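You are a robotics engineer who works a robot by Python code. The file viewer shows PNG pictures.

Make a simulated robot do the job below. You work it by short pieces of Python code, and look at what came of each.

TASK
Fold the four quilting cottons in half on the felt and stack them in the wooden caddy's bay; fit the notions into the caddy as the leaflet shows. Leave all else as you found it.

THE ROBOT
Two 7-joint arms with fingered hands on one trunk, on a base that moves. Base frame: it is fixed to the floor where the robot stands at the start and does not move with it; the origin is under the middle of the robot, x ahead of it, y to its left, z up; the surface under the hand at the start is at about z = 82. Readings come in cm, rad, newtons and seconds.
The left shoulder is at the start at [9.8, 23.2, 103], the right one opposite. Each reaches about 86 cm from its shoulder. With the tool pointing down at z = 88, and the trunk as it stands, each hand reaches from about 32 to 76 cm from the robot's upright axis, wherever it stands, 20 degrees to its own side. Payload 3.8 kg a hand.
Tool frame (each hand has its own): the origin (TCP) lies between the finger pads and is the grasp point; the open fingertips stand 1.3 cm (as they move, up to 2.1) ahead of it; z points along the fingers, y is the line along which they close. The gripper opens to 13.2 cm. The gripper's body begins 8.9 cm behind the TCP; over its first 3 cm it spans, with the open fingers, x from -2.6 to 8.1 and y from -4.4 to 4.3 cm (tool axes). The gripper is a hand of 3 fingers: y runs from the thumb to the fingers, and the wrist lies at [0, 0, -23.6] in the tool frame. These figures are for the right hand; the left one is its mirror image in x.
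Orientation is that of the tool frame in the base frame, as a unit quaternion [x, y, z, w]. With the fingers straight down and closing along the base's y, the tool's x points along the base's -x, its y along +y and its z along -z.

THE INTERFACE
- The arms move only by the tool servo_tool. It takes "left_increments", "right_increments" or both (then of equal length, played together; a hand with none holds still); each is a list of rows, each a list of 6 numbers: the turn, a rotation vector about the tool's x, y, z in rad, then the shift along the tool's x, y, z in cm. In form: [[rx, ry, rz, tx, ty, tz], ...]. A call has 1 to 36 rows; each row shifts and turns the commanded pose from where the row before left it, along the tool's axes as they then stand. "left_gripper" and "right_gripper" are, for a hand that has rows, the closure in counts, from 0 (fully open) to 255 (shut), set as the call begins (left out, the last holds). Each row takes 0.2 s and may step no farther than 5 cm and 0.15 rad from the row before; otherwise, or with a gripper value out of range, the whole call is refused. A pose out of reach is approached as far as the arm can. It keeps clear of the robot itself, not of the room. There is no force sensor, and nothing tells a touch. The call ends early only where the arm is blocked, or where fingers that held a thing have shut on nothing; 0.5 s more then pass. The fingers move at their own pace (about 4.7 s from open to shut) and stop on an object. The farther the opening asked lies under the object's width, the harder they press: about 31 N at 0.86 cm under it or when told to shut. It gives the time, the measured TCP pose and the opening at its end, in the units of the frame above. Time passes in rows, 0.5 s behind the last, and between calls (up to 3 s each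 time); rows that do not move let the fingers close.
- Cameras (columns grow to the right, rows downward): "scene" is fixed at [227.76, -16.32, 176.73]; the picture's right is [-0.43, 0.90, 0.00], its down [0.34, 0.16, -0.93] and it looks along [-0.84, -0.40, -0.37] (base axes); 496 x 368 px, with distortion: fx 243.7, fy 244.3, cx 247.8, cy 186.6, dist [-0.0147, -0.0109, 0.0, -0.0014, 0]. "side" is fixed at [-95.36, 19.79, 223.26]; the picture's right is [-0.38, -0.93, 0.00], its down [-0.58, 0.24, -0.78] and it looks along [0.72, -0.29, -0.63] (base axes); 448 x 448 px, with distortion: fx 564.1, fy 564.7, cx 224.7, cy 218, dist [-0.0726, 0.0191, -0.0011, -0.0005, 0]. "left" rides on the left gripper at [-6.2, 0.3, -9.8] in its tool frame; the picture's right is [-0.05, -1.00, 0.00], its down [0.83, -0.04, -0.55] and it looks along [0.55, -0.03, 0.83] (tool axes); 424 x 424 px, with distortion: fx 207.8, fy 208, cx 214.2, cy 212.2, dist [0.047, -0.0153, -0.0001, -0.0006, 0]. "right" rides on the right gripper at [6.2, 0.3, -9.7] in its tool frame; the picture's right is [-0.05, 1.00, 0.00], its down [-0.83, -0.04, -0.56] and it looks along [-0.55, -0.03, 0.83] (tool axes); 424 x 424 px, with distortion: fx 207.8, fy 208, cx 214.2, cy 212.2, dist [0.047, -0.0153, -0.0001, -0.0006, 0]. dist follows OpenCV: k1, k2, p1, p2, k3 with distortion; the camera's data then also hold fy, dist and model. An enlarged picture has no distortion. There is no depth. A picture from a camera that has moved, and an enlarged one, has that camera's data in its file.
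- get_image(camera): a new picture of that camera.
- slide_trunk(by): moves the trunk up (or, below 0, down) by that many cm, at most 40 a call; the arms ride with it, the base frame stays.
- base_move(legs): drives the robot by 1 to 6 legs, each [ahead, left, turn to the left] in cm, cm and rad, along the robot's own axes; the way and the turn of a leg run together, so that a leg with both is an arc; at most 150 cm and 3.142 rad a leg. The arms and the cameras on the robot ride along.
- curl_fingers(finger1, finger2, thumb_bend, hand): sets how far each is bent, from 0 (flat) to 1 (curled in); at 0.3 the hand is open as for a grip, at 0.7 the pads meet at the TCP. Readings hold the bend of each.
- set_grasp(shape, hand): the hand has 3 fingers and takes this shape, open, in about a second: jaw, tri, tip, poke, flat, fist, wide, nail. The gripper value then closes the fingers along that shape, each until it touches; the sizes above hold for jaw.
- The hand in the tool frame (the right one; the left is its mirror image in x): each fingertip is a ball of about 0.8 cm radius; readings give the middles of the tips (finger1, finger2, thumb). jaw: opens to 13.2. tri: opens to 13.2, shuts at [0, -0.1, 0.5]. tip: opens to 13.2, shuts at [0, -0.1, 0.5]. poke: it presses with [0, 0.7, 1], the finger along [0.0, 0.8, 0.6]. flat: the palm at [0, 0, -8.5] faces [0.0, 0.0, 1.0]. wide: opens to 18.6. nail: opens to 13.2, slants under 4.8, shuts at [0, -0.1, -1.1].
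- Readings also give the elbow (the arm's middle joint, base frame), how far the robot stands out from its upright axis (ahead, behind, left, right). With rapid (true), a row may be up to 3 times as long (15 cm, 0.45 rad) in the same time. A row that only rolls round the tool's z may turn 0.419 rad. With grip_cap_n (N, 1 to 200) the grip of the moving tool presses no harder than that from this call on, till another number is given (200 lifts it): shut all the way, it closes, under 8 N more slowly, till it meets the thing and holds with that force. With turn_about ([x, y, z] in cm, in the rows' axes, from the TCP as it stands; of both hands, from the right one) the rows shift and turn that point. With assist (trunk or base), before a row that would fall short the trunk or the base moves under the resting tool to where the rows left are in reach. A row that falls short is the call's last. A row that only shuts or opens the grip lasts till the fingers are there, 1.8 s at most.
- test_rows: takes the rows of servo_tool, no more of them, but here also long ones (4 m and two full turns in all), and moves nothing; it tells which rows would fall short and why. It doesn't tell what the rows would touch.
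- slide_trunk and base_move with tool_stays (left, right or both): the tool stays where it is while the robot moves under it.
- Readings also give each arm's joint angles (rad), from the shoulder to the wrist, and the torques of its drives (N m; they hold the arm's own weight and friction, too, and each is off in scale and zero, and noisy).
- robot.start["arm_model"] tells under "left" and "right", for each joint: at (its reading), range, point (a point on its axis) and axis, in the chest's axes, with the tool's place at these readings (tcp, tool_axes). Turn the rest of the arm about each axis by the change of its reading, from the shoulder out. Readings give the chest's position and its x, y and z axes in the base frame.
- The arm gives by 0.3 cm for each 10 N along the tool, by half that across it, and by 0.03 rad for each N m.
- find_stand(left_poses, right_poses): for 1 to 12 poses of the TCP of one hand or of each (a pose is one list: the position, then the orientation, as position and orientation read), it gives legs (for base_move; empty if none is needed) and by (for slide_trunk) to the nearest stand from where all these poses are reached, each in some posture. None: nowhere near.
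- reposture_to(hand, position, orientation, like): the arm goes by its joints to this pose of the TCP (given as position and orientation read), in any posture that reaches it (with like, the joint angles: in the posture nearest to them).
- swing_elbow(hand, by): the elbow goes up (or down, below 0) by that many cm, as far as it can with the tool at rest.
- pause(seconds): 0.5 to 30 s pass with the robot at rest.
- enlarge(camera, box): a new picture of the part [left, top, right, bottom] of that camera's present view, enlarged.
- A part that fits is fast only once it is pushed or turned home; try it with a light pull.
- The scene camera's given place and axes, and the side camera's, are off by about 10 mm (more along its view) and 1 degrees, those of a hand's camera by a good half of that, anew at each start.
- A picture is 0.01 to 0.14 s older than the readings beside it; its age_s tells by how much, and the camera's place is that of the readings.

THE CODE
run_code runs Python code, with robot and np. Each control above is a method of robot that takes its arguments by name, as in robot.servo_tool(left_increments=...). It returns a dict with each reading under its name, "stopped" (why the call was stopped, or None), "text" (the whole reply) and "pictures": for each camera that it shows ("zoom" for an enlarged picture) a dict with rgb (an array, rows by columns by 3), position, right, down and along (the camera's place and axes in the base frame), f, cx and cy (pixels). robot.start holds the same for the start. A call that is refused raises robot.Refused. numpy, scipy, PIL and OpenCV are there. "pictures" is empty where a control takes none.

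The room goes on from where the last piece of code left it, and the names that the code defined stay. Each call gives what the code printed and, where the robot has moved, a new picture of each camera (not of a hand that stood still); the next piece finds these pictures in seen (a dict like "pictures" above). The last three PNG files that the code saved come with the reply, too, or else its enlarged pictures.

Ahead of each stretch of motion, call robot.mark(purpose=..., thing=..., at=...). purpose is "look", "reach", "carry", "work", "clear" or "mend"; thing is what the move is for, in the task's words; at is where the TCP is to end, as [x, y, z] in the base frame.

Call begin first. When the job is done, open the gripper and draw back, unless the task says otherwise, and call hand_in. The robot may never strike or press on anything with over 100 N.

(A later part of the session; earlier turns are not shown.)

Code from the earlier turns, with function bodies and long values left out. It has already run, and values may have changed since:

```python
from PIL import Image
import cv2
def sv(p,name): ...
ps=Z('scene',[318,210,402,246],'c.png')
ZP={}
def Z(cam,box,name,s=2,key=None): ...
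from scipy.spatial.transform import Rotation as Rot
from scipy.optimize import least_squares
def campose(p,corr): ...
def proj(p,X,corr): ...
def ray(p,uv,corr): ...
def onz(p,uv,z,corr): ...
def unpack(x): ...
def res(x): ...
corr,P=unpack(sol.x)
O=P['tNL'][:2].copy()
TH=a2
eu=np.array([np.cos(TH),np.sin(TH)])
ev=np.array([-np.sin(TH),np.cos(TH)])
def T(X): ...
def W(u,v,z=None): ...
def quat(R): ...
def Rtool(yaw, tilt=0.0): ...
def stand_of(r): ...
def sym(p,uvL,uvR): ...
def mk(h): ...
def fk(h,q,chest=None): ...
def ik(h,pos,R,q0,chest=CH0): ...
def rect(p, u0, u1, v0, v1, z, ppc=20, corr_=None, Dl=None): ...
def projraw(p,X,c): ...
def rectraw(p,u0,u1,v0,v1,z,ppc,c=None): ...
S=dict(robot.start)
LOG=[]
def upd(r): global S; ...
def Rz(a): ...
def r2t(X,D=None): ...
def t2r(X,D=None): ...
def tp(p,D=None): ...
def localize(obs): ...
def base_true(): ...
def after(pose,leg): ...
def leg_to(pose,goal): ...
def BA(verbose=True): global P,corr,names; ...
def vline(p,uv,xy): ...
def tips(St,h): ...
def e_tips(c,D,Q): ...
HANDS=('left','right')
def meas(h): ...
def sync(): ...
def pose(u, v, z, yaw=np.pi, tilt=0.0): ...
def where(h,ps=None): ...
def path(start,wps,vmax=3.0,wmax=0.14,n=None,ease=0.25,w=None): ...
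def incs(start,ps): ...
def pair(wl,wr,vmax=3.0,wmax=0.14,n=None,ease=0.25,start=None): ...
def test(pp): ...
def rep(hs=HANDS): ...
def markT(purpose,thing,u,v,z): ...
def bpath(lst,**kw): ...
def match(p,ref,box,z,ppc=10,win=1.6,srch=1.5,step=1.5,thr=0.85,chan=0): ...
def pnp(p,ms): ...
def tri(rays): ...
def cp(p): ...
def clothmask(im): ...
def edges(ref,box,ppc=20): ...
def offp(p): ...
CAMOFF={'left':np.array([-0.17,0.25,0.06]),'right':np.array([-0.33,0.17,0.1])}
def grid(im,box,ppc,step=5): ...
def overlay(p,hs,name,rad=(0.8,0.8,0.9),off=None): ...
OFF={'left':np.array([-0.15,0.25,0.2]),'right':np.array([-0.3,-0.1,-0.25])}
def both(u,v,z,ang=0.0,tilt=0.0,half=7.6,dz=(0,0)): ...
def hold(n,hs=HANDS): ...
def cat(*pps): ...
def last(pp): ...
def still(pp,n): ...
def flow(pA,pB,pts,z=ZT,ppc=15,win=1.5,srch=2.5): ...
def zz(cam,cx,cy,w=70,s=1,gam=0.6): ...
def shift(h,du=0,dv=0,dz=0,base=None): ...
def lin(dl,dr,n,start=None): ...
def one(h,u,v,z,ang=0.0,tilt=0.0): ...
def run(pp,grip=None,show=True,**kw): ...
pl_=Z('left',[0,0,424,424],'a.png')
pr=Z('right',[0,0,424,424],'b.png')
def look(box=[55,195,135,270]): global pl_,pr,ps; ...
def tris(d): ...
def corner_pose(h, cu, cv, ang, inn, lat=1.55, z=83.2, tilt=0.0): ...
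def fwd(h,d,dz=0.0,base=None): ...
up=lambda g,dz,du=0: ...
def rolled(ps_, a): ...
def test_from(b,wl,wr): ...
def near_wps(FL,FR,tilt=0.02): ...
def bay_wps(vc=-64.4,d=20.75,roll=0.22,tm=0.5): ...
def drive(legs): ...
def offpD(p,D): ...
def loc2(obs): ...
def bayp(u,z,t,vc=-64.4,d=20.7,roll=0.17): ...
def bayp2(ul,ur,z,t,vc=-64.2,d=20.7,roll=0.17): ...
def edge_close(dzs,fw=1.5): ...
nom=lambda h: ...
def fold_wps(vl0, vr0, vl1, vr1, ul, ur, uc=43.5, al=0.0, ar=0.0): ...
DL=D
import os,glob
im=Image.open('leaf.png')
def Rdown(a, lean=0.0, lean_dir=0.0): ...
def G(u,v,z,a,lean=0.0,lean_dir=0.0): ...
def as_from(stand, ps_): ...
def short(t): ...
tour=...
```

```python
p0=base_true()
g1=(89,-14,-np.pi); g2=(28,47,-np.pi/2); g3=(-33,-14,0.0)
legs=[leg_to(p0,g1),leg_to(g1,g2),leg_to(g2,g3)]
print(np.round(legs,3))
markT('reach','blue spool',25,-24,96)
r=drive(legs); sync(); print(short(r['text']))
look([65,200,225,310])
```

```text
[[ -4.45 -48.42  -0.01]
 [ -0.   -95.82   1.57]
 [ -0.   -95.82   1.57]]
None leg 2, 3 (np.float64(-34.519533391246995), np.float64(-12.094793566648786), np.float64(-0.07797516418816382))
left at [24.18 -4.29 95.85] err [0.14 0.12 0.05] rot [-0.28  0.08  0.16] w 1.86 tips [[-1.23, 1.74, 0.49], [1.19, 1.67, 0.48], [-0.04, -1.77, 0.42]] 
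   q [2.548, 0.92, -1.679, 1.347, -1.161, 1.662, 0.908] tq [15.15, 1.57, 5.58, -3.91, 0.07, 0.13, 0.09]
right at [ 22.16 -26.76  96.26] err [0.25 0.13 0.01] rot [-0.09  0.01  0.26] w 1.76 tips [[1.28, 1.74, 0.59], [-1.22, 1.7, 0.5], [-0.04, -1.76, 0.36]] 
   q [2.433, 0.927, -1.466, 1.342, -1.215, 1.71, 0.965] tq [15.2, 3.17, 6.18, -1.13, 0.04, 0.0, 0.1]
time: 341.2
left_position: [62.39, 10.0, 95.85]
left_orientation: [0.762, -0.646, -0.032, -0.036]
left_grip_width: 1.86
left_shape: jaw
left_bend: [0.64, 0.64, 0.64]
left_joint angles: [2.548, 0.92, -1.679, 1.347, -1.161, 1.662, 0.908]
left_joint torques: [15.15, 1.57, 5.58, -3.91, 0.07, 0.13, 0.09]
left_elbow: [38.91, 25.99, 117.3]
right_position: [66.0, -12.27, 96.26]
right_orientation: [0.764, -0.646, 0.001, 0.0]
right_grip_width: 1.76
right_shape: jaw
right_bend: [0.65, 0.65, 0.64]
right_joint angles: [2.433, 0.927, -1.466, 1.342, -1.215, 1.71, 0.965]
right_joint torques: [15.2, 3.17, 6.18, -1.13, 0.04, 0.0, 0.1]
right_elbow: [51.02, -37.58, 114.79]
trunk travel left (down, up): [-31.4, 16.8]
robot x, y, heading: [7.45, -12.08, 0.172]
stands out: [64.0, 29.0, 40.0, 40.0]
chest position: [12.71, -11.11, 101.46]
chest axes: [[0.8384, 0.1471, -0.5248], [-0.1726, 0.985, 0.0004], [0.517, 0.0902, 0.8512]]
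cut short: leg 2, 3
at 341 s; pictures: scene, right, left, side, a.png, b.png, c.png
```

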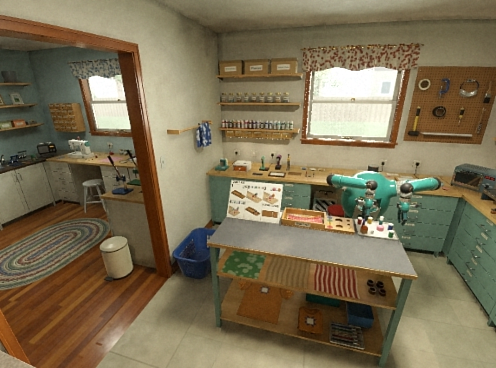

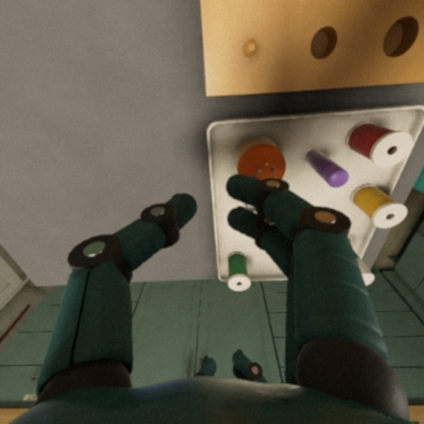

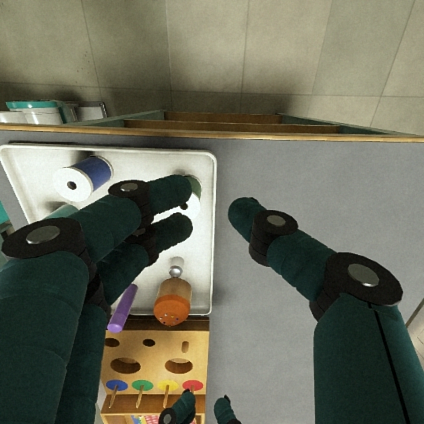

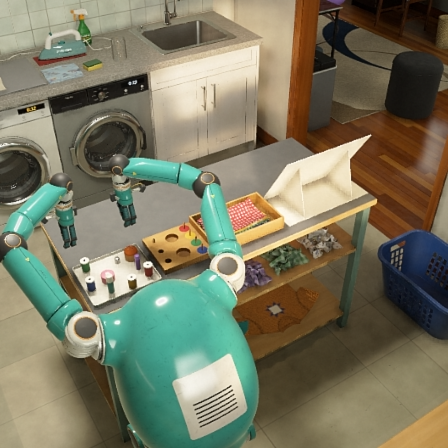

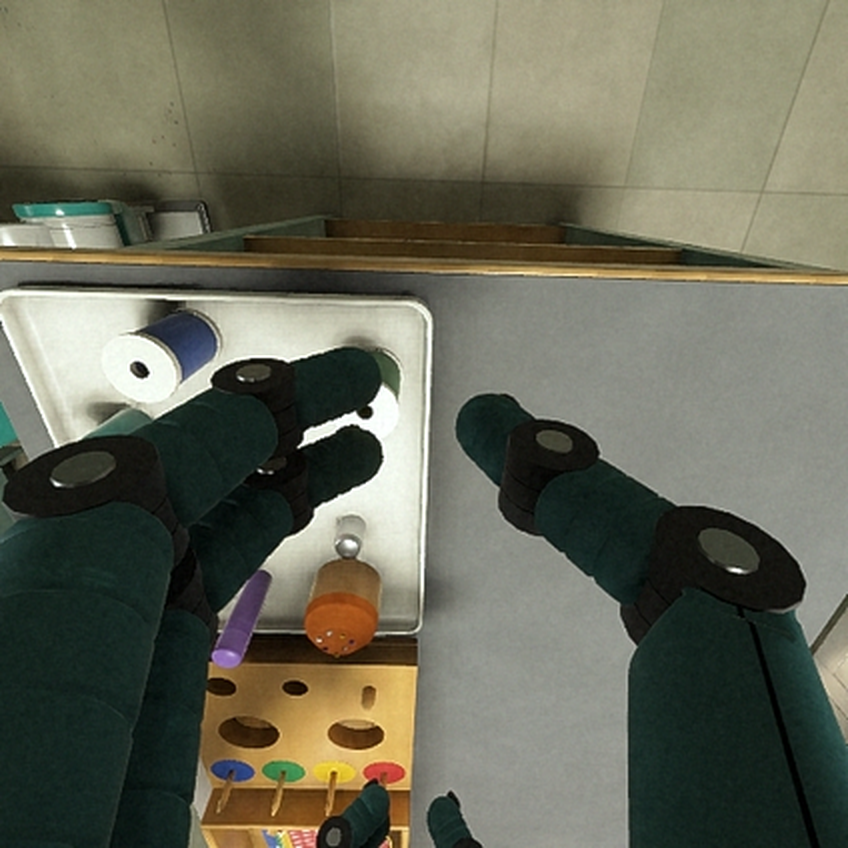

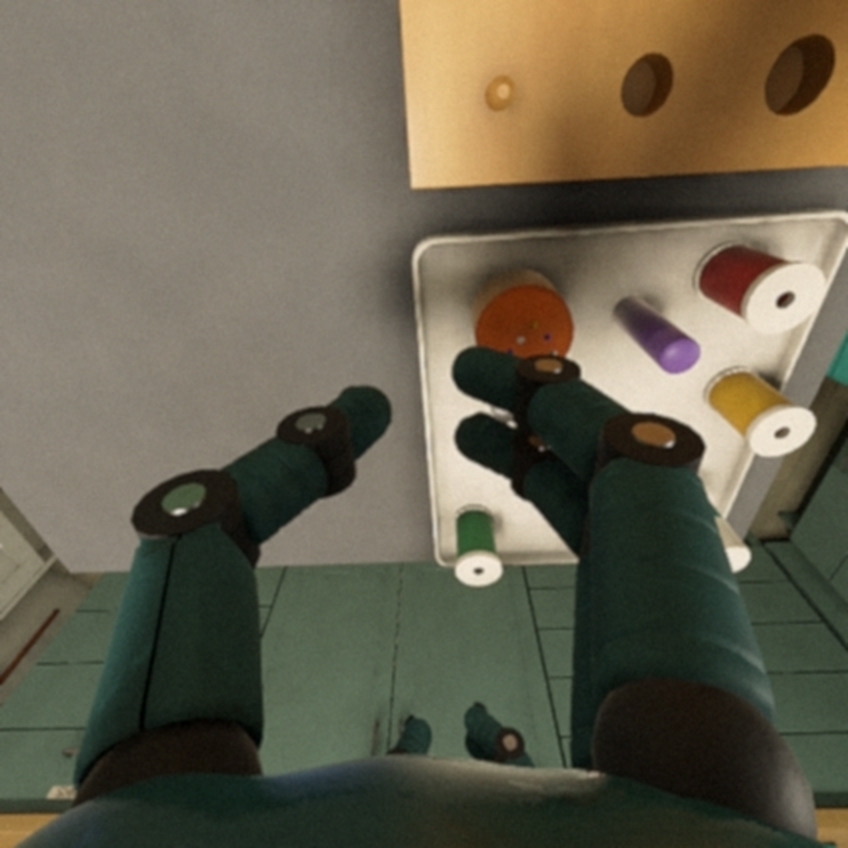

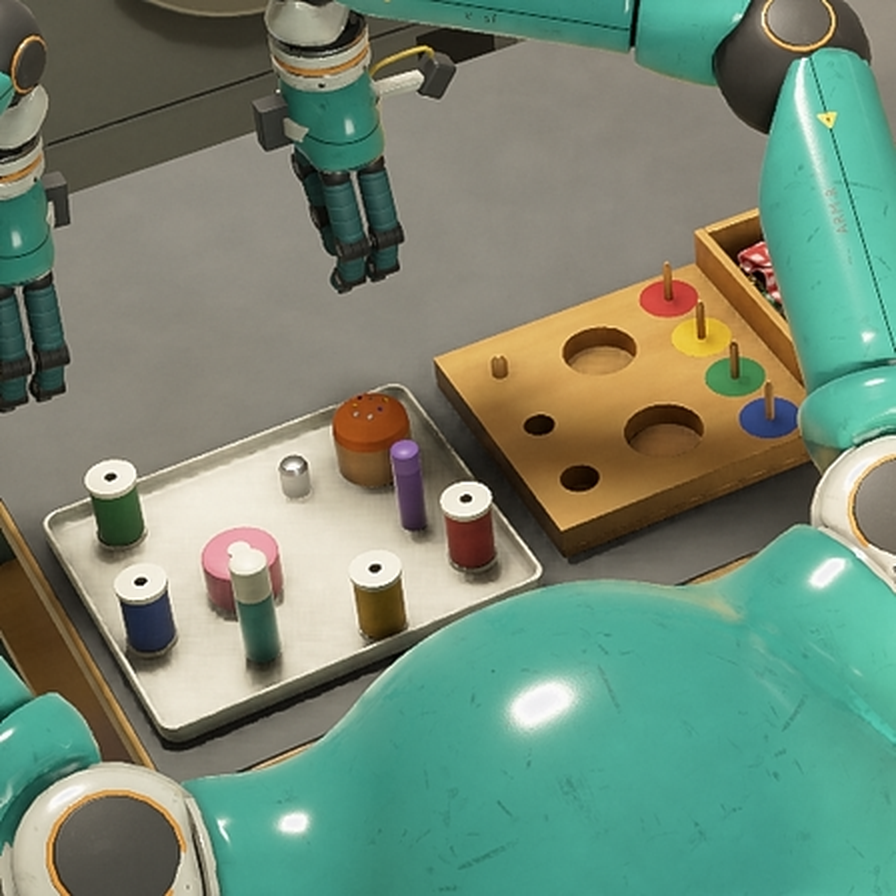

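```python
for D_ in (OFF,CAMOFF):
    for h in HANDS: D_[h]=D_[h]*np.array([-1,-1,1])
obs=[(pr,dict(cFL=(412,188),tpeg=(503,91),h_n=(647,85),h_g=(800,75),sp_r=(785,299),sp_y=(782,433),sp_g=(479,571))),
     (pl_,dict(sp_b=(140,370),sp_g=(366,411),h_n=(295,688),w_t=(356,734),w_p=(249,732),d_b=(232,771),d_g=(283,772),d_y=(334,772),d_r=(384,773),cFL=(417,666)))]
DL=loc2(obs); print(np.round(DL,4),base_true()); print(where('left'),where('right'))
DLa=loc2(obs[:1]); DLb=loc2(obs[1:]); print(np.round(DLa,4),np.round(DLb,4))
print({k:np.round(v,4).tolist() for k,v in corr.items()})
```

```text
res [-0.3 -3.8 -1.3 -4.3 -2.9 -0.1 -5.4  1.1 -3.6 -1.9 -3.3 -3.9 -1.1 -3.3 -4.7 -3.8 -3.7 -2.6 -2.  -1.  -2.2 -0.1 -2.9  0.4 -1.9 -0.3 -1.9 -1.  -2.1 -0.6 -2.1
 -0.8 -2.3 -1.4]
[-2.1   4.44 -0.01  0.  ] (np.float64(-32.56825536793785), np.float64(-13.86460179133106), np.float64(-0.0020864175521877193))
[25.37 -1.63 95.85] [ 25.06 -24.19  96.26]
res [ 2.4 -1.3  1.4 -1.4 -0.6  1.9 -3.1  2.3 -0.8 -1.2 -0.4 -3.6  1.9 -2.5]
res [ 0.  -0.7 -0.   0.1  0.5  0.1 -0.1  0.8 -0.6  1.2  0.3  0.5  0.2 -0.3 -0.1  0.1 -0.1 -0.1 -0.1 -0.3]
[-2.06  4.32 -0.01  0.  ] [-2.31  4.54 -0.01  0.  ]
{'scene': [0.0026, -0.0032, 0.0089, -0.5185, -0.1101, -0.0917], 'side': [0.0062, 0.0004, 0.0021, 0.5727, 0.4571, 0.3482], 'left': [0.0079, -0.0095, 0.0045, 0.2687, -0.1148, 0.6783], 'right': [0.0001, -0.0037, -0.0007, 0.2763, 0.1951, -0.8807]}
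at 341 s; pictures: none, as the robot has not moved
```

```python
from PIL import ImageDraw
ZERO={k:np.zeros(6) for k in corr}
def Zp(cam,box,s=1):
    p=dict(robot.enlarge(camera=cam,box=[int(b) for b in box])['pictures']['zoom']); p['s']=s; p['cam']=cam; return p
def show(p,gam=0.6):
    im=Image.fromarray((255*(p['rgb']/255.)**gam).astype(np.uint8)); return im.resize((im.width*p['s'],im.height*p['s']),Image.LANCZOS)
def drawtips(p,h,im,cs=(('red',None),('yellow','c'))):
    d=ImageDraw.Draw(im)
    for col,c in cs:
        c=ZERO if c is None else (corr if c=='c' else c)
        R,t=campose(p,c)
        for X in tips(S,h):
            w=X-t; D_=np.linalg.norm(w); w/=D_; a=np.cross(w,[0.3,0.5,0.8]); a/=np.linalg.norm(a); b=np.cross(w,a)
            pts=[X-w*0.64/D_+0.8*np.sqrt(1-0.64/D_**2)*(np.cos(q)*a+np.sin(q)*b) for q in np.linspace(0,2*np.pi,40)]
            for uv in proj(p,np.array(pts),c): d.ellipse([uv[0]-1,uv[1]-1,uv[0]+1,uv[1]+1],fill=col)
p=Zp('right',[150,145,290,285],2); im=show(p,0.45); drawtips(p,'right',im); im.save('a.png')
p=Zp('left',[140,145,280,285],2); im=show(p,0.45); drawtips(p,'left',im); im.save('b.png')
p=Zp('side',[105,195,150,240],2); im=show(p,0.7); im.save('c.png')
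for h in HANDS:
    q=Zp(h,[0,0,424,424]); P0,R0=meas(h); Rc,t=campose(q,ZERO); print(h,R0.T@(t-P0),(R0.T@Rc).round(4).tolist()); Rc,t=campose(q,corr); print('  corr',R0.T@(t-P0))
```

```text
left [-6.21  0.41 -9.65] [[-0.0521, 0.8311, 0.5537], [-0.9986, -0.0431, -0.0293], [-0.0004, -0.5545, 0.8322]]
  corr [-5.94  0.13 -9.02]
right [ 6.15  0.4  -9.68] [[-0.0521, -0.8312, -0.5535], [0.9986, -0.0424, -0.0303], [0.0017, -0.5544, 0.8323]]
  corr [  6.46   0.7  -10.52]
at 341 s; pictures: a.png, b.png, c.png
```

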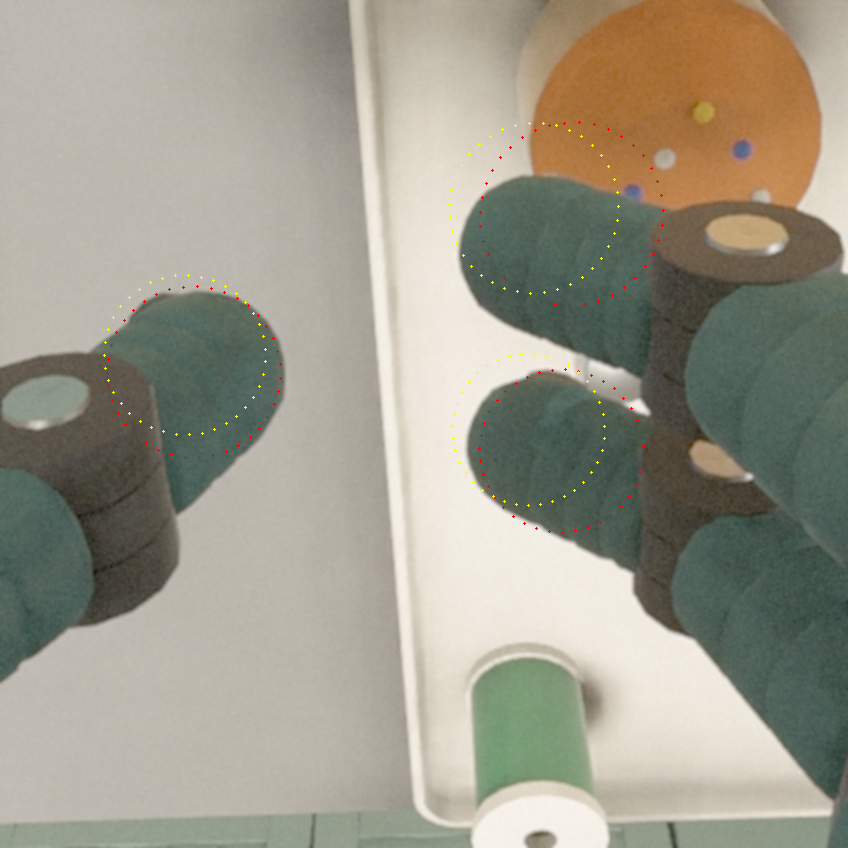

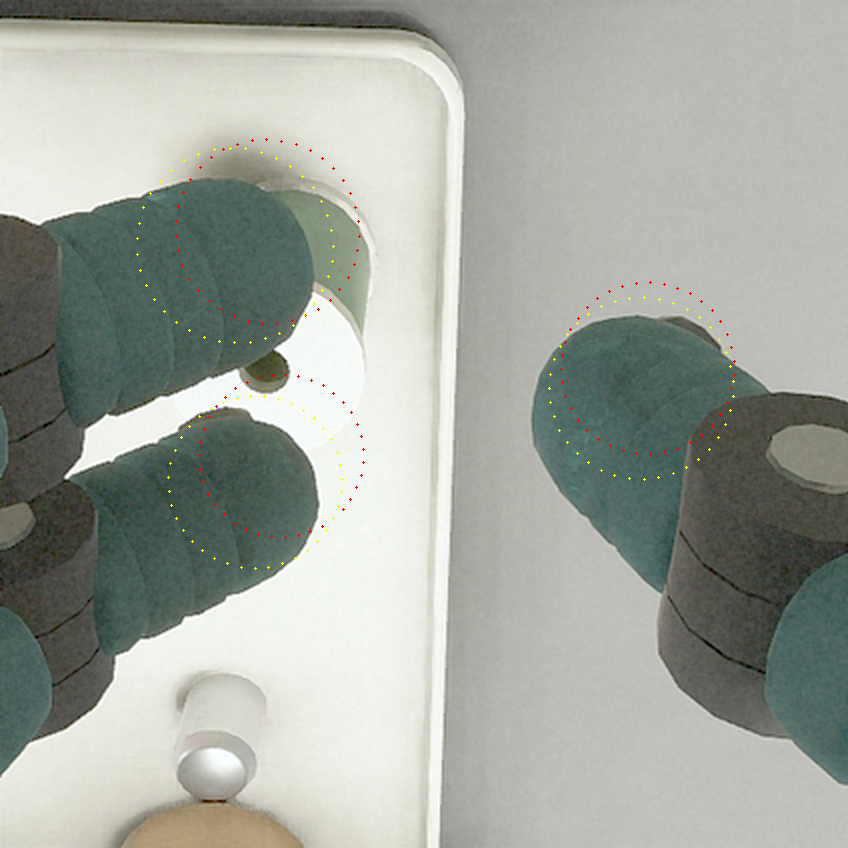

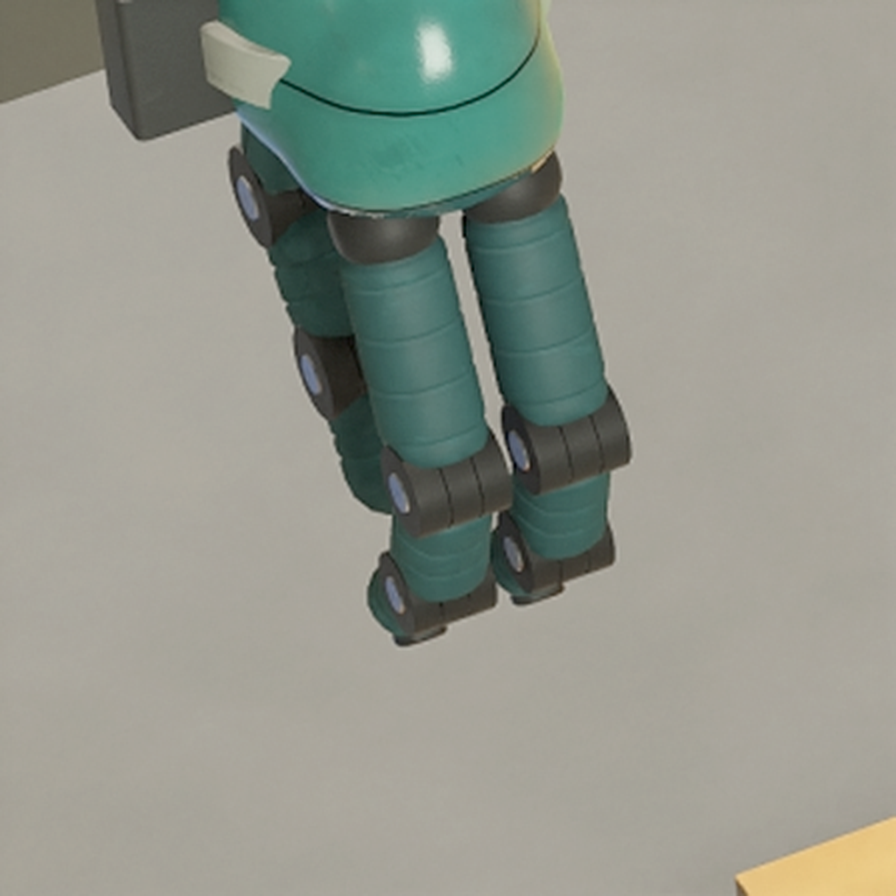

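```python
def toolray(p,uv,h,c=ZERO):
    P0,R0=meas(h); t,d=ray(p,uv,c); return R0.T@(t-P0),R0.T@d
def onx(p,uv,h,x,c=ZERO):
    t,d=toolray(p,uv,h,c); return t+d*(x-t[0])/d[0]
pz=Zp('right',[150,145,290,285],2)
for n,uv,x in [('th',(205,372),0),('f1',(535,252),1.2),('f2',(545,447),-1.2)]: print(n,onx(pz,uv,'right',x))
for x in (1.0,1.1,1.2):
    print(x,[onx(pr,uv,'right',x0+x).round(2) for uv,x0 in [((549,366),1.2),((653,435),1.2),((312,421),0),((184,497),0)]])
print(onx(pz,(722,459),'right',-0.1))
pzl=Zp('left',[140,145,280,285],2)
for n,uv,x in [('th',(625,412),0),('f1',(222,268),-1.2),('f2',(232,497),1.2)]: print(n,onx(pzl,uv,'left',x))
print([onx(pl_,uv,'left',-(x0+1.1)).round(2) for uv,x0 in [((254,372),1.2),((83,468),1.2),((554,440),0),((729,550),0)]])
print([(l['right_grip_width'],l['right_fingertips']) for l in LOG if 'right_grip_width' in l and l['right_grip_width']>4][::6][:12])
im0=show({**ZP['r0'],'s':2}); im0.save('a.png')
```

```text
th [ 0.   -1.65  0.29]
f1 [1.2  1.38 0.07]
f2 [-1.2   1.55  0.55]
1.0 [array([ 2.2 ,  2.64, -1.78]), array([ 2.2 ,  3.65, -4.29]), array([ 1.  , -2.5 , -1.59]), array([ 1.  , -4.3 , -3.96])]
1.1 [array([ 2.3 ,  2.59, -1.98]), array([ 2.3 ,  3.56, -4.43]), array([ 1.1 , -2.44, -1.74]), array([ 1.1 , -4.2 , -4.07])]
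1.2 [array([ 2.4 ,  2.53, -2.18]), array([ 2.4 ,  3.48, -4.56]), array([ 1.2 , -2.39, -1.9 ]), array([ 1.2 , -4.11, -4.18])]
[-0.1   2.8  -1.26]
th [ 0.   -1.49 -0.27]
f1 [-1.2   2.05 -0.16]
f2 [ 1.2   2.07 -0.2 ]
[array([-2.3 ,  3.56, -2.2 ]), array([-2.3 ,  4.84, -5.18]), array([-1.1 , -2.51, -2.35]), array([-1.1 , -4.58, -5.15])]
[(13.19, [[1.19, 7.42, 0.41], [-1.17, 7.42, 0.46], [0.02, -7.54, 0.35]]), (6.84, [[1.22, 4.2, 0.55], [-1.28, 4.24, 0.49], [-0.01, -4.43, 0.39]]), (10.03, [[1.18, 5.87, 0.55], [-1.21, 5.81, 0.45], [0.03, -5.94, 0.37]])]
at 341 s; pictures: a.png
```

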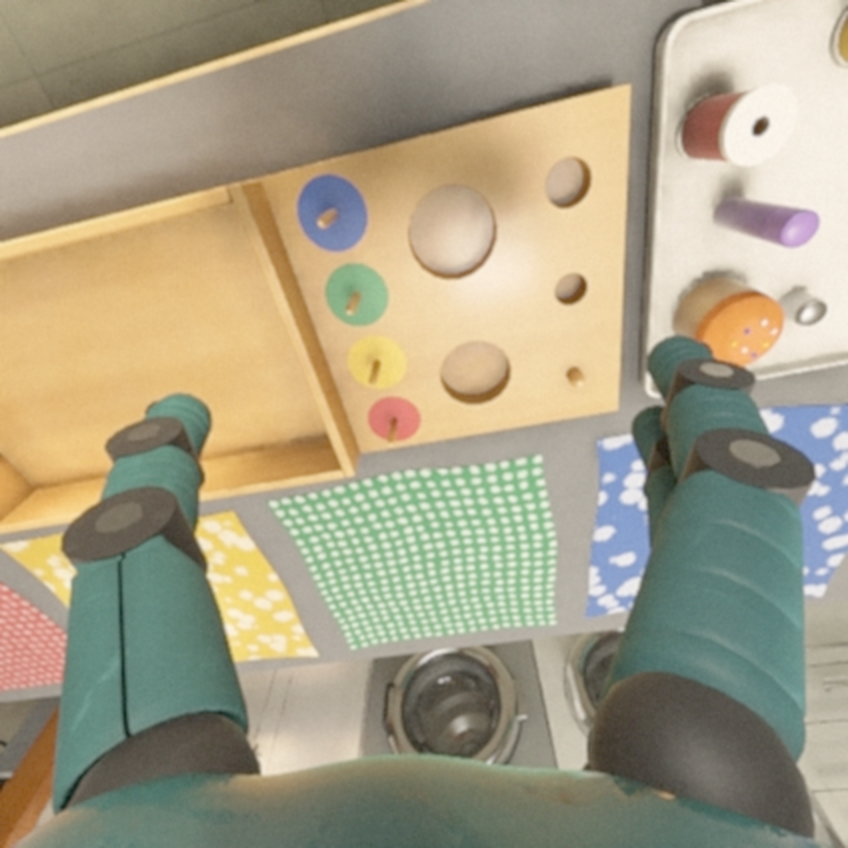

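```python
from scipy.ndimage import map_coordinates, gaussian_filter
Q={k:T(v) for k,v in P.items()}   # table frame
def Wv(X):
    X=np.atleast_2d(X); return np.c_[O+X[:,:1]*eu+X[:,1:2]*ev,X[:,2]]
def pic(cam,box,s=1):
    p=tp(Zp(cam,box,s)); p['tool']={h:meas(h) for h in HANDS}; return p
def pj(p,X,c=None): return proj(p,Wv(X),corr if c is None else c)
def rayT(p,uv,c=None):
    t,d=ray(p,uv,corr if c is None else c); return T(t),np.array([d[:2]@eu,d[:2]@ev,d[2]])
def atz(p,uv,z,c=None):
    t,d=rayT(p,uv,c); return t+d*(z-t[2])/d[2]
SIZE={'left':(424,424),'right':(424,424),'side':(448,448),'scene':(496,368)}
K1={'left':(0.047,-0.0153),'right':(0.047,-0.0153),'side':(-0.0726,0.0191),'scene':(-0.0147,-0.0109)}
NAT={'left':(207.8,214.2,212.2),'right':(207.8,214.2,212.2),'side':(564.1,224.7,218),'scene':(243.7,247.8,186.6)}
FULL={}
def full(cam):
    k=(cam,S['time'])
    if k not in FULL: FULL[k]=pic(cam,[0,0,*SIZE[cam]])
    return FULL[k]
def natuv(cam,X):
    p=full(cam); R,t=campose(p,corr); q=(Wv(X)-t)@R; x=q[:,:2]/q[:,2:]; r2=(x**2).sum(1,keepdims=True)
    x=x*(1+K1[cam][0]*r2+K1[cam][1]*r2**2); return x*NAT[cam][0]+np.array(NAT[cam][1:])
def around(cam,C,r,s=2,wmin=None):
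    C=np.array(C,float); uv=natuv(cam,C+r*np.vstack([np.eye(3),-np.eye(3),[[.7,.7,0],[-.7,.7,0],[.7,-.7,0],[-.7,-.7,0]]]))
    c=(uv.max(0)+uv.min(0))/2; Wd,Hd=SIZE[cam]
    w=min(max((uv.max(0)-uv.min(0)).max(),wmin or Wd/8),Hd); hgt=w*Hd/Wd
    x0=np.clip(c[0]-w/2,0,Wd-w); y0=np.clip(c[1]-hgt/2,0,Hd-hgt)
    return pic(cam,[x0,y0,x0+w,y0+hgt],s)
def ring(C,r,n=90,ax=None):
    a=np.linspace(0,2*np.pi,n,endpoint=False); e1,e2=np.eye(3)[:2]
    if ax is not None:
        ax=np.array(ax)/np.linalg.norm(ax); e1=np.cross([0,1.,0],ax); e1/=np.linalg.norm(e1); e2=np.cross(ax,e1)
    return np.array(C)+r*(np.cos(a)[:,None]*e1+np.sin(a)[:,None]*e2)
def circ(p,C,r,bands=(0.5,0.2,0.1),arc=None,fixr=False,sign=0,sig=1.0):
    # fit a horizontal circle in the plane z=C[2]; sign +1: brighter inside
    C=np.array(C,float); q=dict(p); q['s']=1
    im=gaussian_filter(np.sqrt(p['rgb'].astype(float)),(sig,sig,0))
    a=np.linspace(0,2*np.pi,120,endpoint=False) if arc is None else np.radians(np.linspace(arc[0],arc[1],90))
    dirs=np.c_[np.cos(a),np.sin(a),0*a]
    for b in bands:
        rs=np.linspace(max(r-b,0.02),r+b,81); X=C+dirs[:,None,:]*rs[None,:,None]
        uv=pj(q,X.reshape(-1,3)).reshape(len(a),len(rs),2)
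        v=np.stack([map_coordinates(im[...,k],[uv[...,1],uv[...,0]],order=1,cval=np.nan) for k in range(3)],-1)
        g=np.gradient(v,axis=1); g=np.linalg.norm(g,axis=2) if sign==0 else np.maximum(-sign*g.sum(2),0)
        ok=~np.isnan(g).any(1); g=np.nan_to_num(g); g=gaussian_filter(g,(0,2)); j=g.argmax(1); ok&=(j>1)&(j<79)
        wts=np.maximum(g-0.6*g.max(1,keepdims=True),0)*(np.abs(np.arange(81)[None]-j[:,None])<16); rr=(wts*rs).sum(1)/(wts.sum(1)+1e-12)
        pts=(C+dirs*rr[:,None])[ok]
        f=lambda x:np.linalg.norm(pts[:,:2]-x[:2],axis=1)-(r if fixr else x[2])
        s=least_squares(f,[C[0],C[1],r],loss='cauchy',f_scale=max(0.012,b/12)); C[:2]=s.x[:2]; r=r if fixr else s.x[2]
    return dict(C=C,r=r,uv=pj(p,C),pts=pts,inl=float((np.abs(s.fun)<0.03).sum()/len(a)),p=p)
def dots(im,p,X,col='red',rad=1):
    d=ImageDraw.Draw(im)
    for uv in np.atleast_2d(pj(p,X)): d.ellipse([uv[0]-rad,uv[1]-rad,uv[0]+rad,uv[1]+rad],fill=col)
def sheet(ims,name,w=424,cols=3):
    ims=[i.resize((w,int(w*i.height/i.width)),Image.LANCZOS) for i in ims]; rows=(len(ims)+cols-1)//cols
    o=Image.new('RGB',(w*min(cols,len(ims)),w*rows))
    for k,i in enumerate(ims): o.paste(i,(w*(k%cols),w*(k//cols)))
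    o.save(name)
OB2=[]
def mcirc(cam,name,r,C=None,keep=True,m=0.7,gam=0.8,**kw):
    C=np.array(Q[name]-CAMOFF.get(cam,0) if C is None else C,float); p=around(cam,C,r+m); o=circ(p,C,r,**kw); o['name']=name; o['time']=S['time']
    im=show(p,gam); dots(im,p,o['pts'],'blue',2); dots(im,p,ring(o['C'],o['r'],40),'red',2); dots(im,p,o['C'],'red',3)
    print(cam,name,o['C'].round(3),'r',round(o['r'],3),'inl',round(o['inl'],2))
    if keep: OB2.append(o)
    o['im']=im; return o
np.set_printoptions(precision=3,suppress=True)
os_=[mcirc('right','sp_r',1.6),mcirc('right','sp_y',1.6),mcirc('right','sp_g',1.6),mcirc('right','h_n',0.97),mcirc('right','h_g',1.3),mcirc('left','sp_b',1.6),
mcirc('left','w_t',2.5),mcirc('left','w_p',2.5),mcirc('left','h_n',0.97)]
sheet([o['im'] for o in os_],'a.png')
```

```text
right sp_r [  8.63  -23.626  87.209] r 1.767 inl 0.47
right sp_y [  5.936 -16.124  87.234] r 1.84 inl 0.44
right sp_g [22.399 -5.266 87.216] r 1.848 inl 0.4
right h_n [ 15.367 -31.925  84.406] r 1.045 inl 1.0
right h_g [  9.275 -31.86   84.388] r 1.296 inl 1.0
left sp_b [12.822 -3.73  87.265] r 1.59 inl 1.0
left w_t [ 20.465 -38.99   84.444] r 2.513 inl 0.96
left w_p [ 11.09  -38.806  84.443] r 2.601 inl 0.82
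left h_n [ 15.851 -32.098  84.446] r 1.02 inl 0.97
at 341 s; pictures: a.png
```

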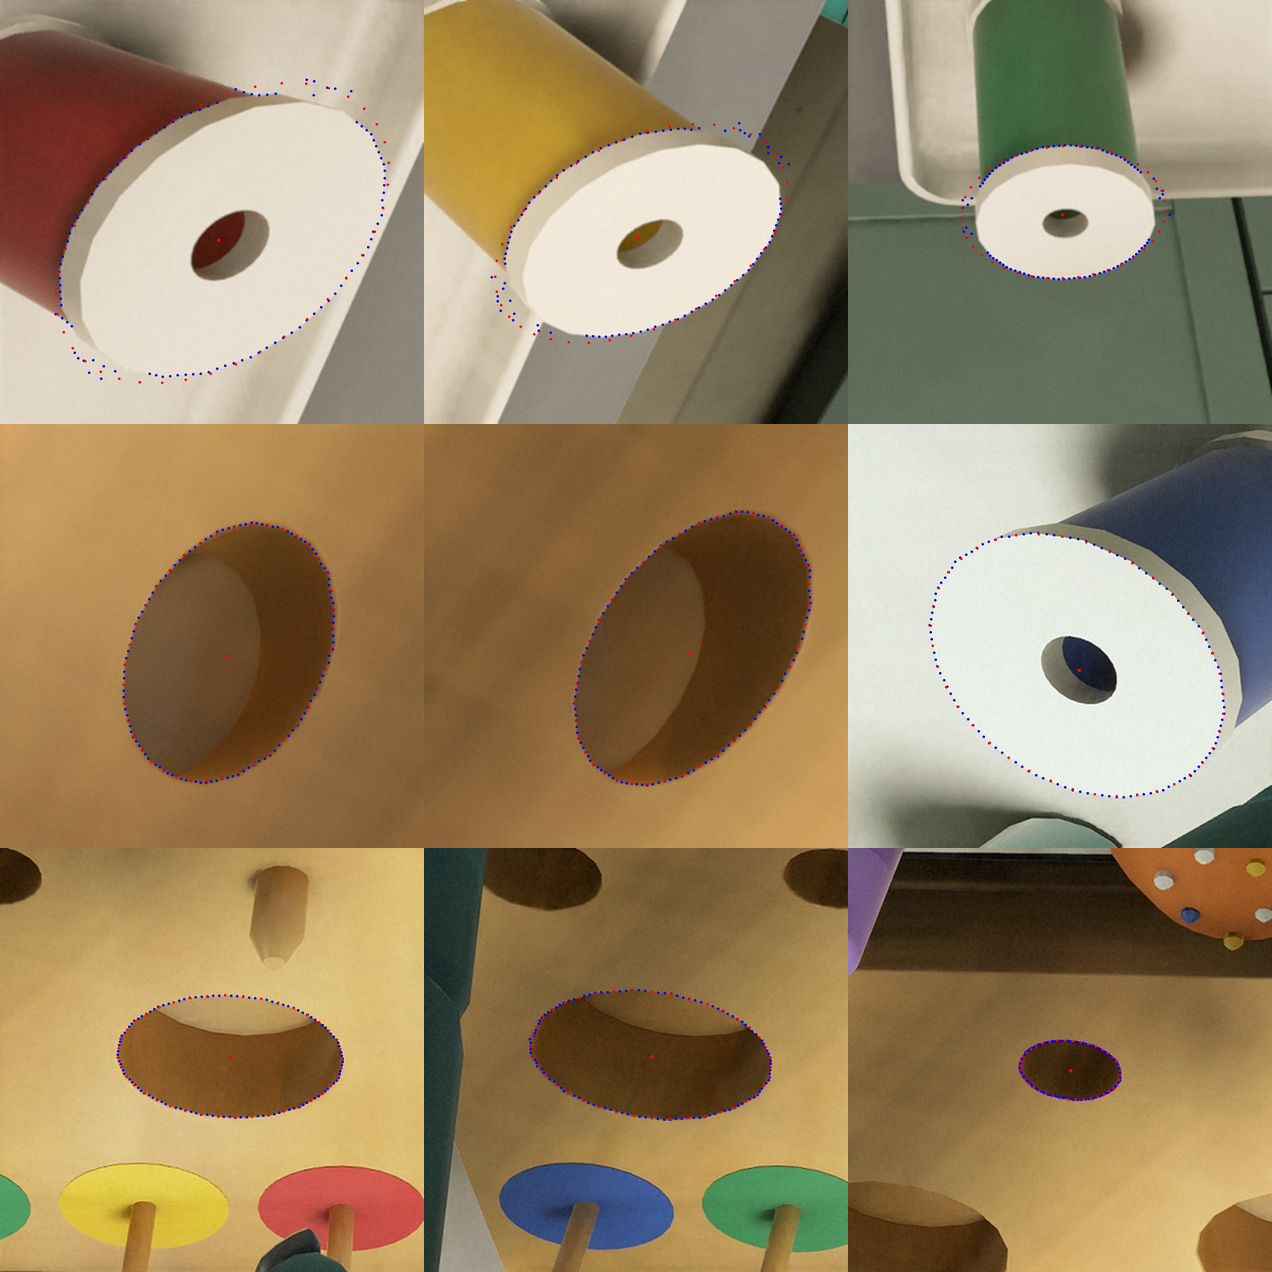

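```python
OB2[:]=[o for o in OB2 if not o['name'].startswith('sp_')]
HK=dict(bands=(0.25,0.12,0.06),sign=-1)
def mhole(cam,name,C=None,**kw):
    C=np.array(Q[name]-CAMOFF.get(cam,0) if C is None else C,float); p=around(cam,C,1.9)
    g=p['rgb'].astype(float).min(2); q=dict(p); q['s']=1
    # the dark blob inside the white flange nearest to the guess
    c0=pj(q,C); rad=np.linalg.norm(pj(q,ring(C,1.0,12))-c0,axis=1).mean()
    yy,xx=np.mgrid[:g.shape[0],:g.shape[1]]; near=np.hypot(xx-c0[0],yy-c0[1])<rad
    wv=np.percentile(g[near],75); n,lab,st,ce=cv2.connectedComponentsWithStats((gaussian_filter(g,1)<0.88*wv).astype(np.uint8))
    cand=[k for k in range(1,n) if 0.15<st[k,4]/(np.pi*(0.43*rad)**2)<2.5]; k=min(cand,key=lambda k:np.linalg.norm(ce[k]-c0))
    C=atz(q,ce[k],C[2]); return mcirc(cam,name,0.43,C=C,m=1.5,bands=(0.12,0.06),sign=-1,**kw)
os_=[mhole('right','sp_r'),mhole('right','sp_y'),mhole('right','sp_g'),mhole('left','sp_b')]
os_+=[mcirc('left',n,1.93,bands=(0.4,0.15,0.08)) for n in('d_b','d_g','d_y','d_r')]
os_+=[mcirc('right','tpeg',0.17,m=0.9,bands=(0.12,0.06),C=atz(tp(pr),(503,91),86.0))]
sheet([o['im'] for o in os_],'a.png')
```

```text
right sp_r [  8.476 -23.553  87.209] r 0.414 inl 1.0
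right sp_y [  5.738 -16.008  87.234] r 0.413 inl 1.0
right sp_g [22.358 -5.015 87.216] r 0.405 inl 1.0
left sp_b [12.818 -3.731 87.265] r 0.41 inl 1.0
left d_b [  8.511 -45.309  84.474] r 2.043 inl 0.95
left d_g [ 13.285 -45.465  84.456] r 2.052 inl 0.94
left d_y [ 18.078 -45.574  84.452] r 2.063 inl 0.92
left d_r [ 22.889 -45.657  84.477] r 2.064 inl 0.88
right tpeg [ 21.439 -32.006  86.   ] r 0.222 inl 1.0
at 341 s; pictures: a.png
```

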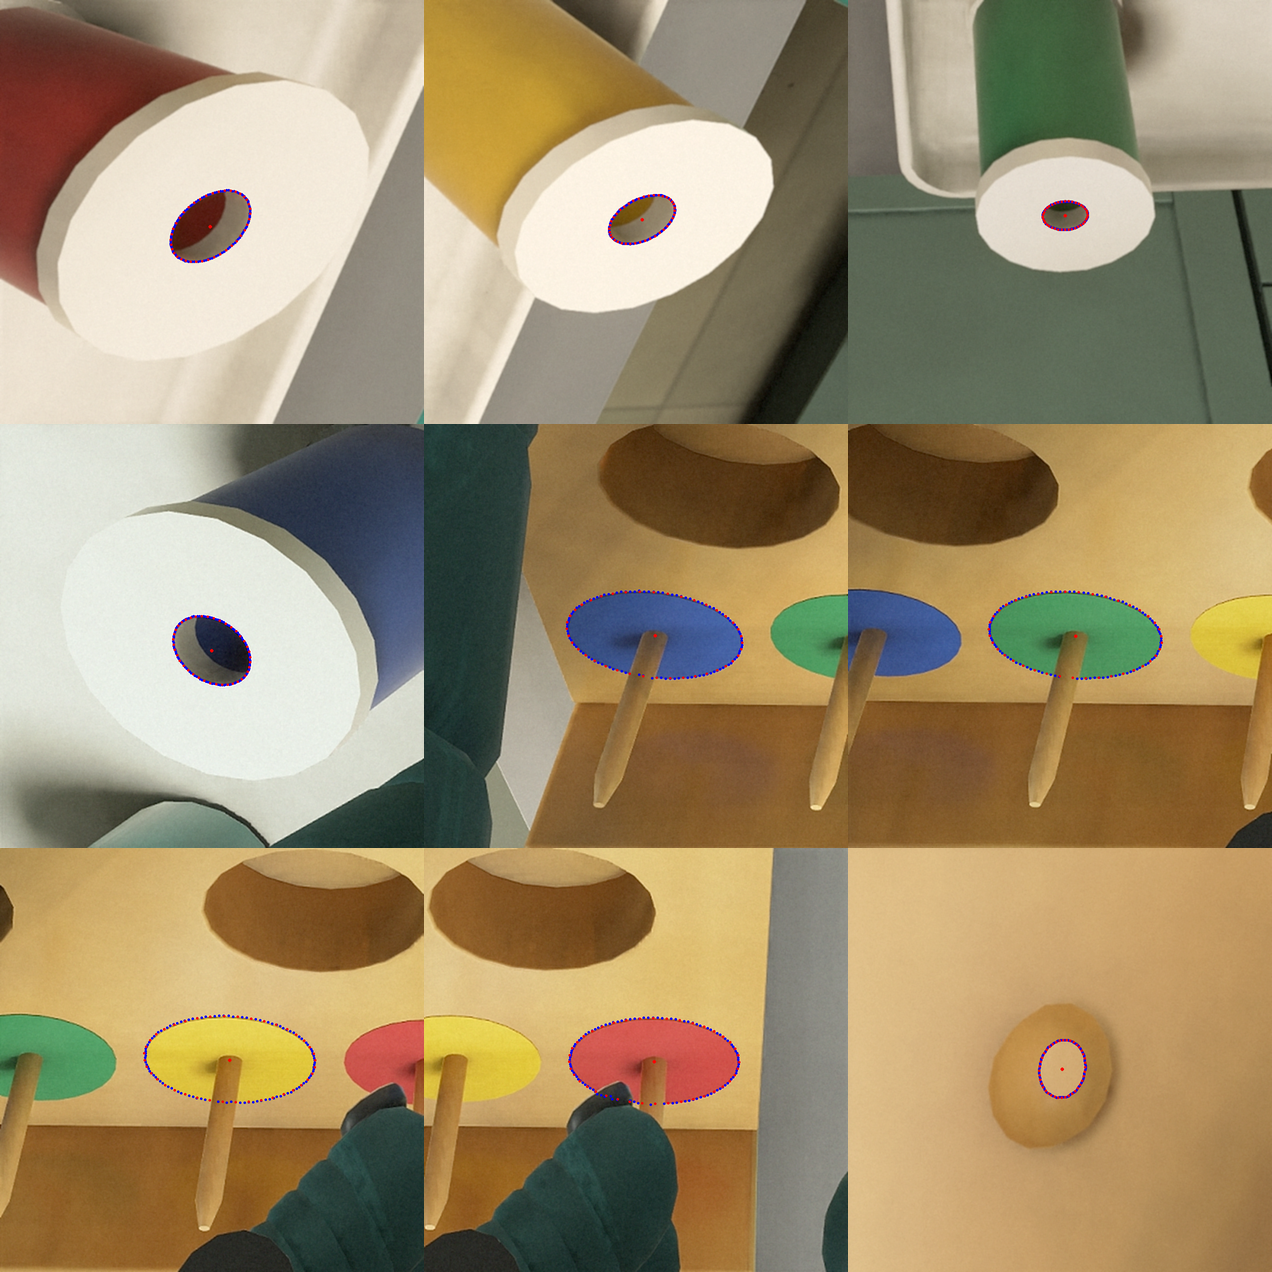

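```python
def cnt(w): return int(round(255*(1-w/13.2)))
def wh(h='right'): return where(h)
wr=[G(17,-11,95,235),G(12.45,-3.4,91.2,270)]
wl=[G(19,9,97.2,180,0.17,270),G(14.5,16,98,180,0.3,270)]
pp=pair(wl,wr,vmax=3.5); print(len(pp['left']),short(test(pp)))
markT('reach','blue spool',12.45,-3.4,85.4+1.0)
r=run(pp,grip={'left':60,'right':cnt(4.8)})
look([65,200,225,310])
```

```text
16 every row is in reach
left at [14.538 16.008 97.98 ] err [ 0.036  0.014 -0.02 ] rot [ 0.225 -0.106  0.051] w 9.86 tips [[-1.21, 5.81, 0.52], [1.26, 5.88, 0.63], [0.05, -5.92, 0.39]] 
   q [2.452, 1.717, -1.529, 1.798, -0.963, 1.609, 0.661] tq [8.62, -1.8, 6.07, -3.1, 0.26, -0.01, 0.09]
right at [12.431 -3.36  91.13 ] err [-0.025  0.036 -0.07 ] rot [ 0.     0.    -0.104] w 4.74 tips [[1.22, 3.16, 0.56], [-1.18, 3.16, 0.48], [0.02, -3.32, 0.41]] 
   q [2.4, 0.483, -1.321, 1.466, -1.285, 1.637, -0.047] tq [14.39, 5.11, 6.69, -0.72, 0.07, -0.06, 0.13]
at 345 s; pictures: scene, right, left, side, a.png, b.png, c.png
```

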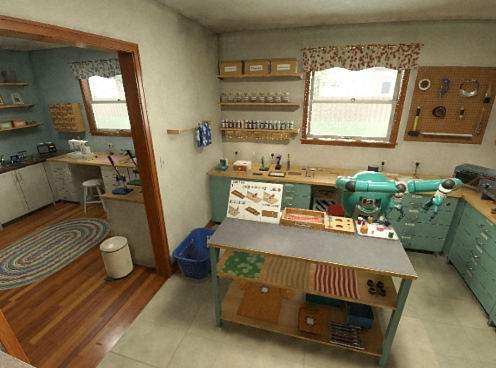

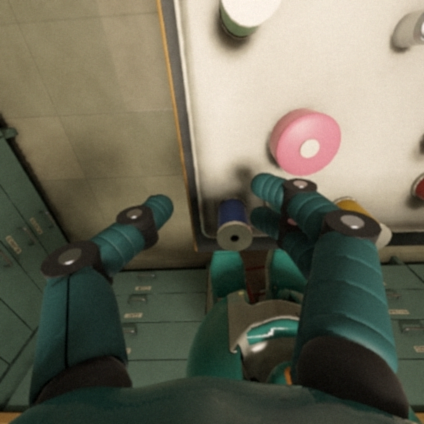

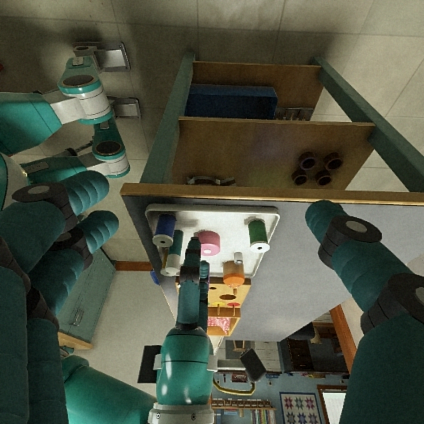

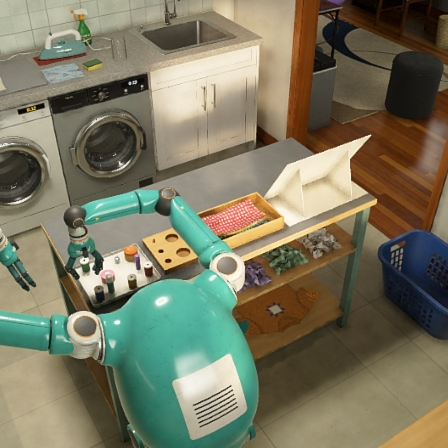

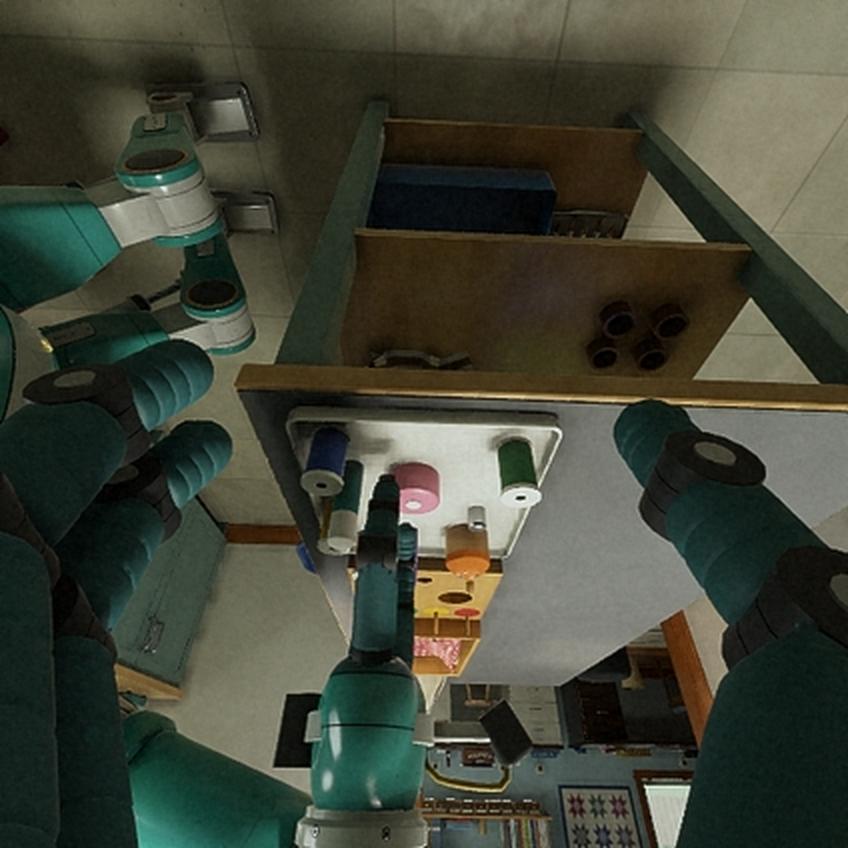

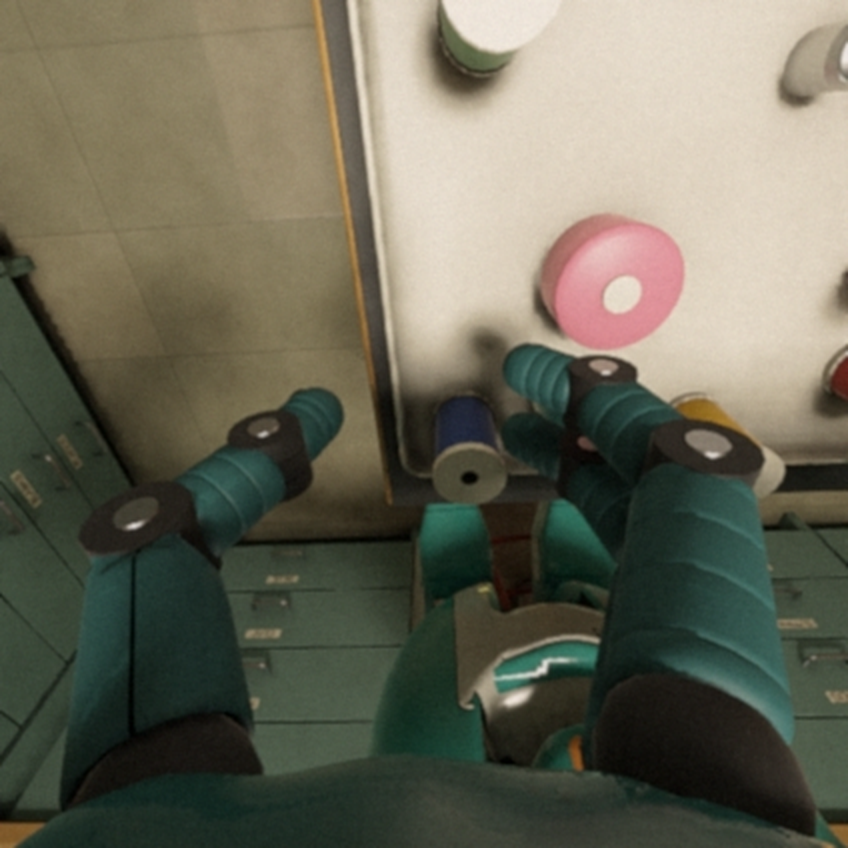

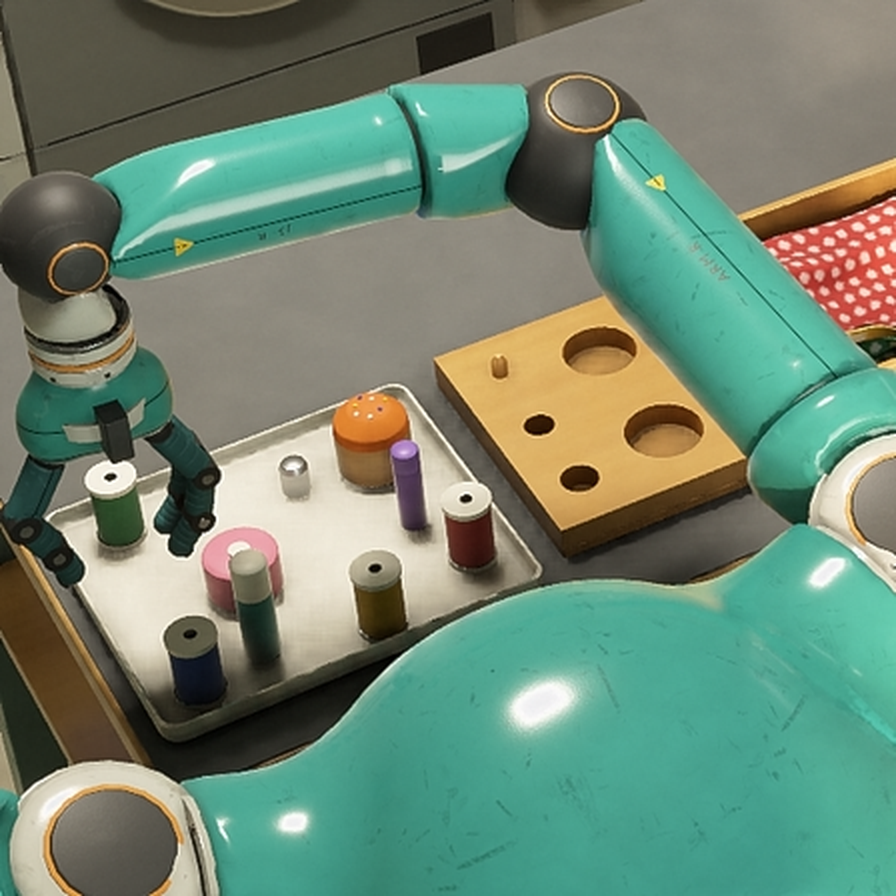

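```python
c=atz(tp(pr),(469,478),87.25); print(c)
os_=[mhole('right','sp_b2',C=c)]
c2=atz(tp(pl_),(323,485),87.25); os_.append(mhole('left','sp_b2',C=c2))
c3=atz(ps,(190,634),87.32); os_.append(mhole('side','sp_b2',C=c3))
os_+=[mhole('side',n) for n in('sp_g','sp_y','sp_r')]
os_.append(mhole('left','sp_g'))
os_.append(mcirc('right','tape',0.68,C=atz(tp(pr),(622,295),85.5),m=2.4,bands=(0.2,0.08)))
os_.append(mcirc('left','tape',0.68,C=atz(tp(pl_),(413,503),85.5),m=2.4,bands=(0.2,0.08)))
sheet([o['im'] for o in os_],'a.png')
p=pic('side',[65,235,165,335],2); show(p,0.7).save('b.png')
p=pic('left',[130,195,290,355],2); show(p,0.6).rotate(180).save('c.png')
```

```text
[ 6.419 -4.975 87.25 ]
right sp_b2 [ 6.39 -5.02 87.25] r 0.412 inl 1.0
left sp_b2 [ 6.968 -4.835 87.25 ] r 0.412 inl 1.0
side sp_b2 [ 7.005 -4.677 87.32 ] r 0.398 inl 1.0
side sp_g [22.742 -5.581 87.316] r 0.39 inl 0.94
side sp_y [ 14.685 -15.038  87.334] r 0.419 inl 0.45
side sp_r [  9.044 -23.887  87.309] r 0.39 inl 1.0
left sp_g [22.832 -5.673 87.256] r 0.409 inl 1.0
right tape [ 13.611 -10.886  85.5  ] r 0.699 inl 1.0
left tape [ 14.173 -10.318  85.5  ] r 0.651 inl 0.59
at 345 s; pictures: a.png, b.png, c.png
```

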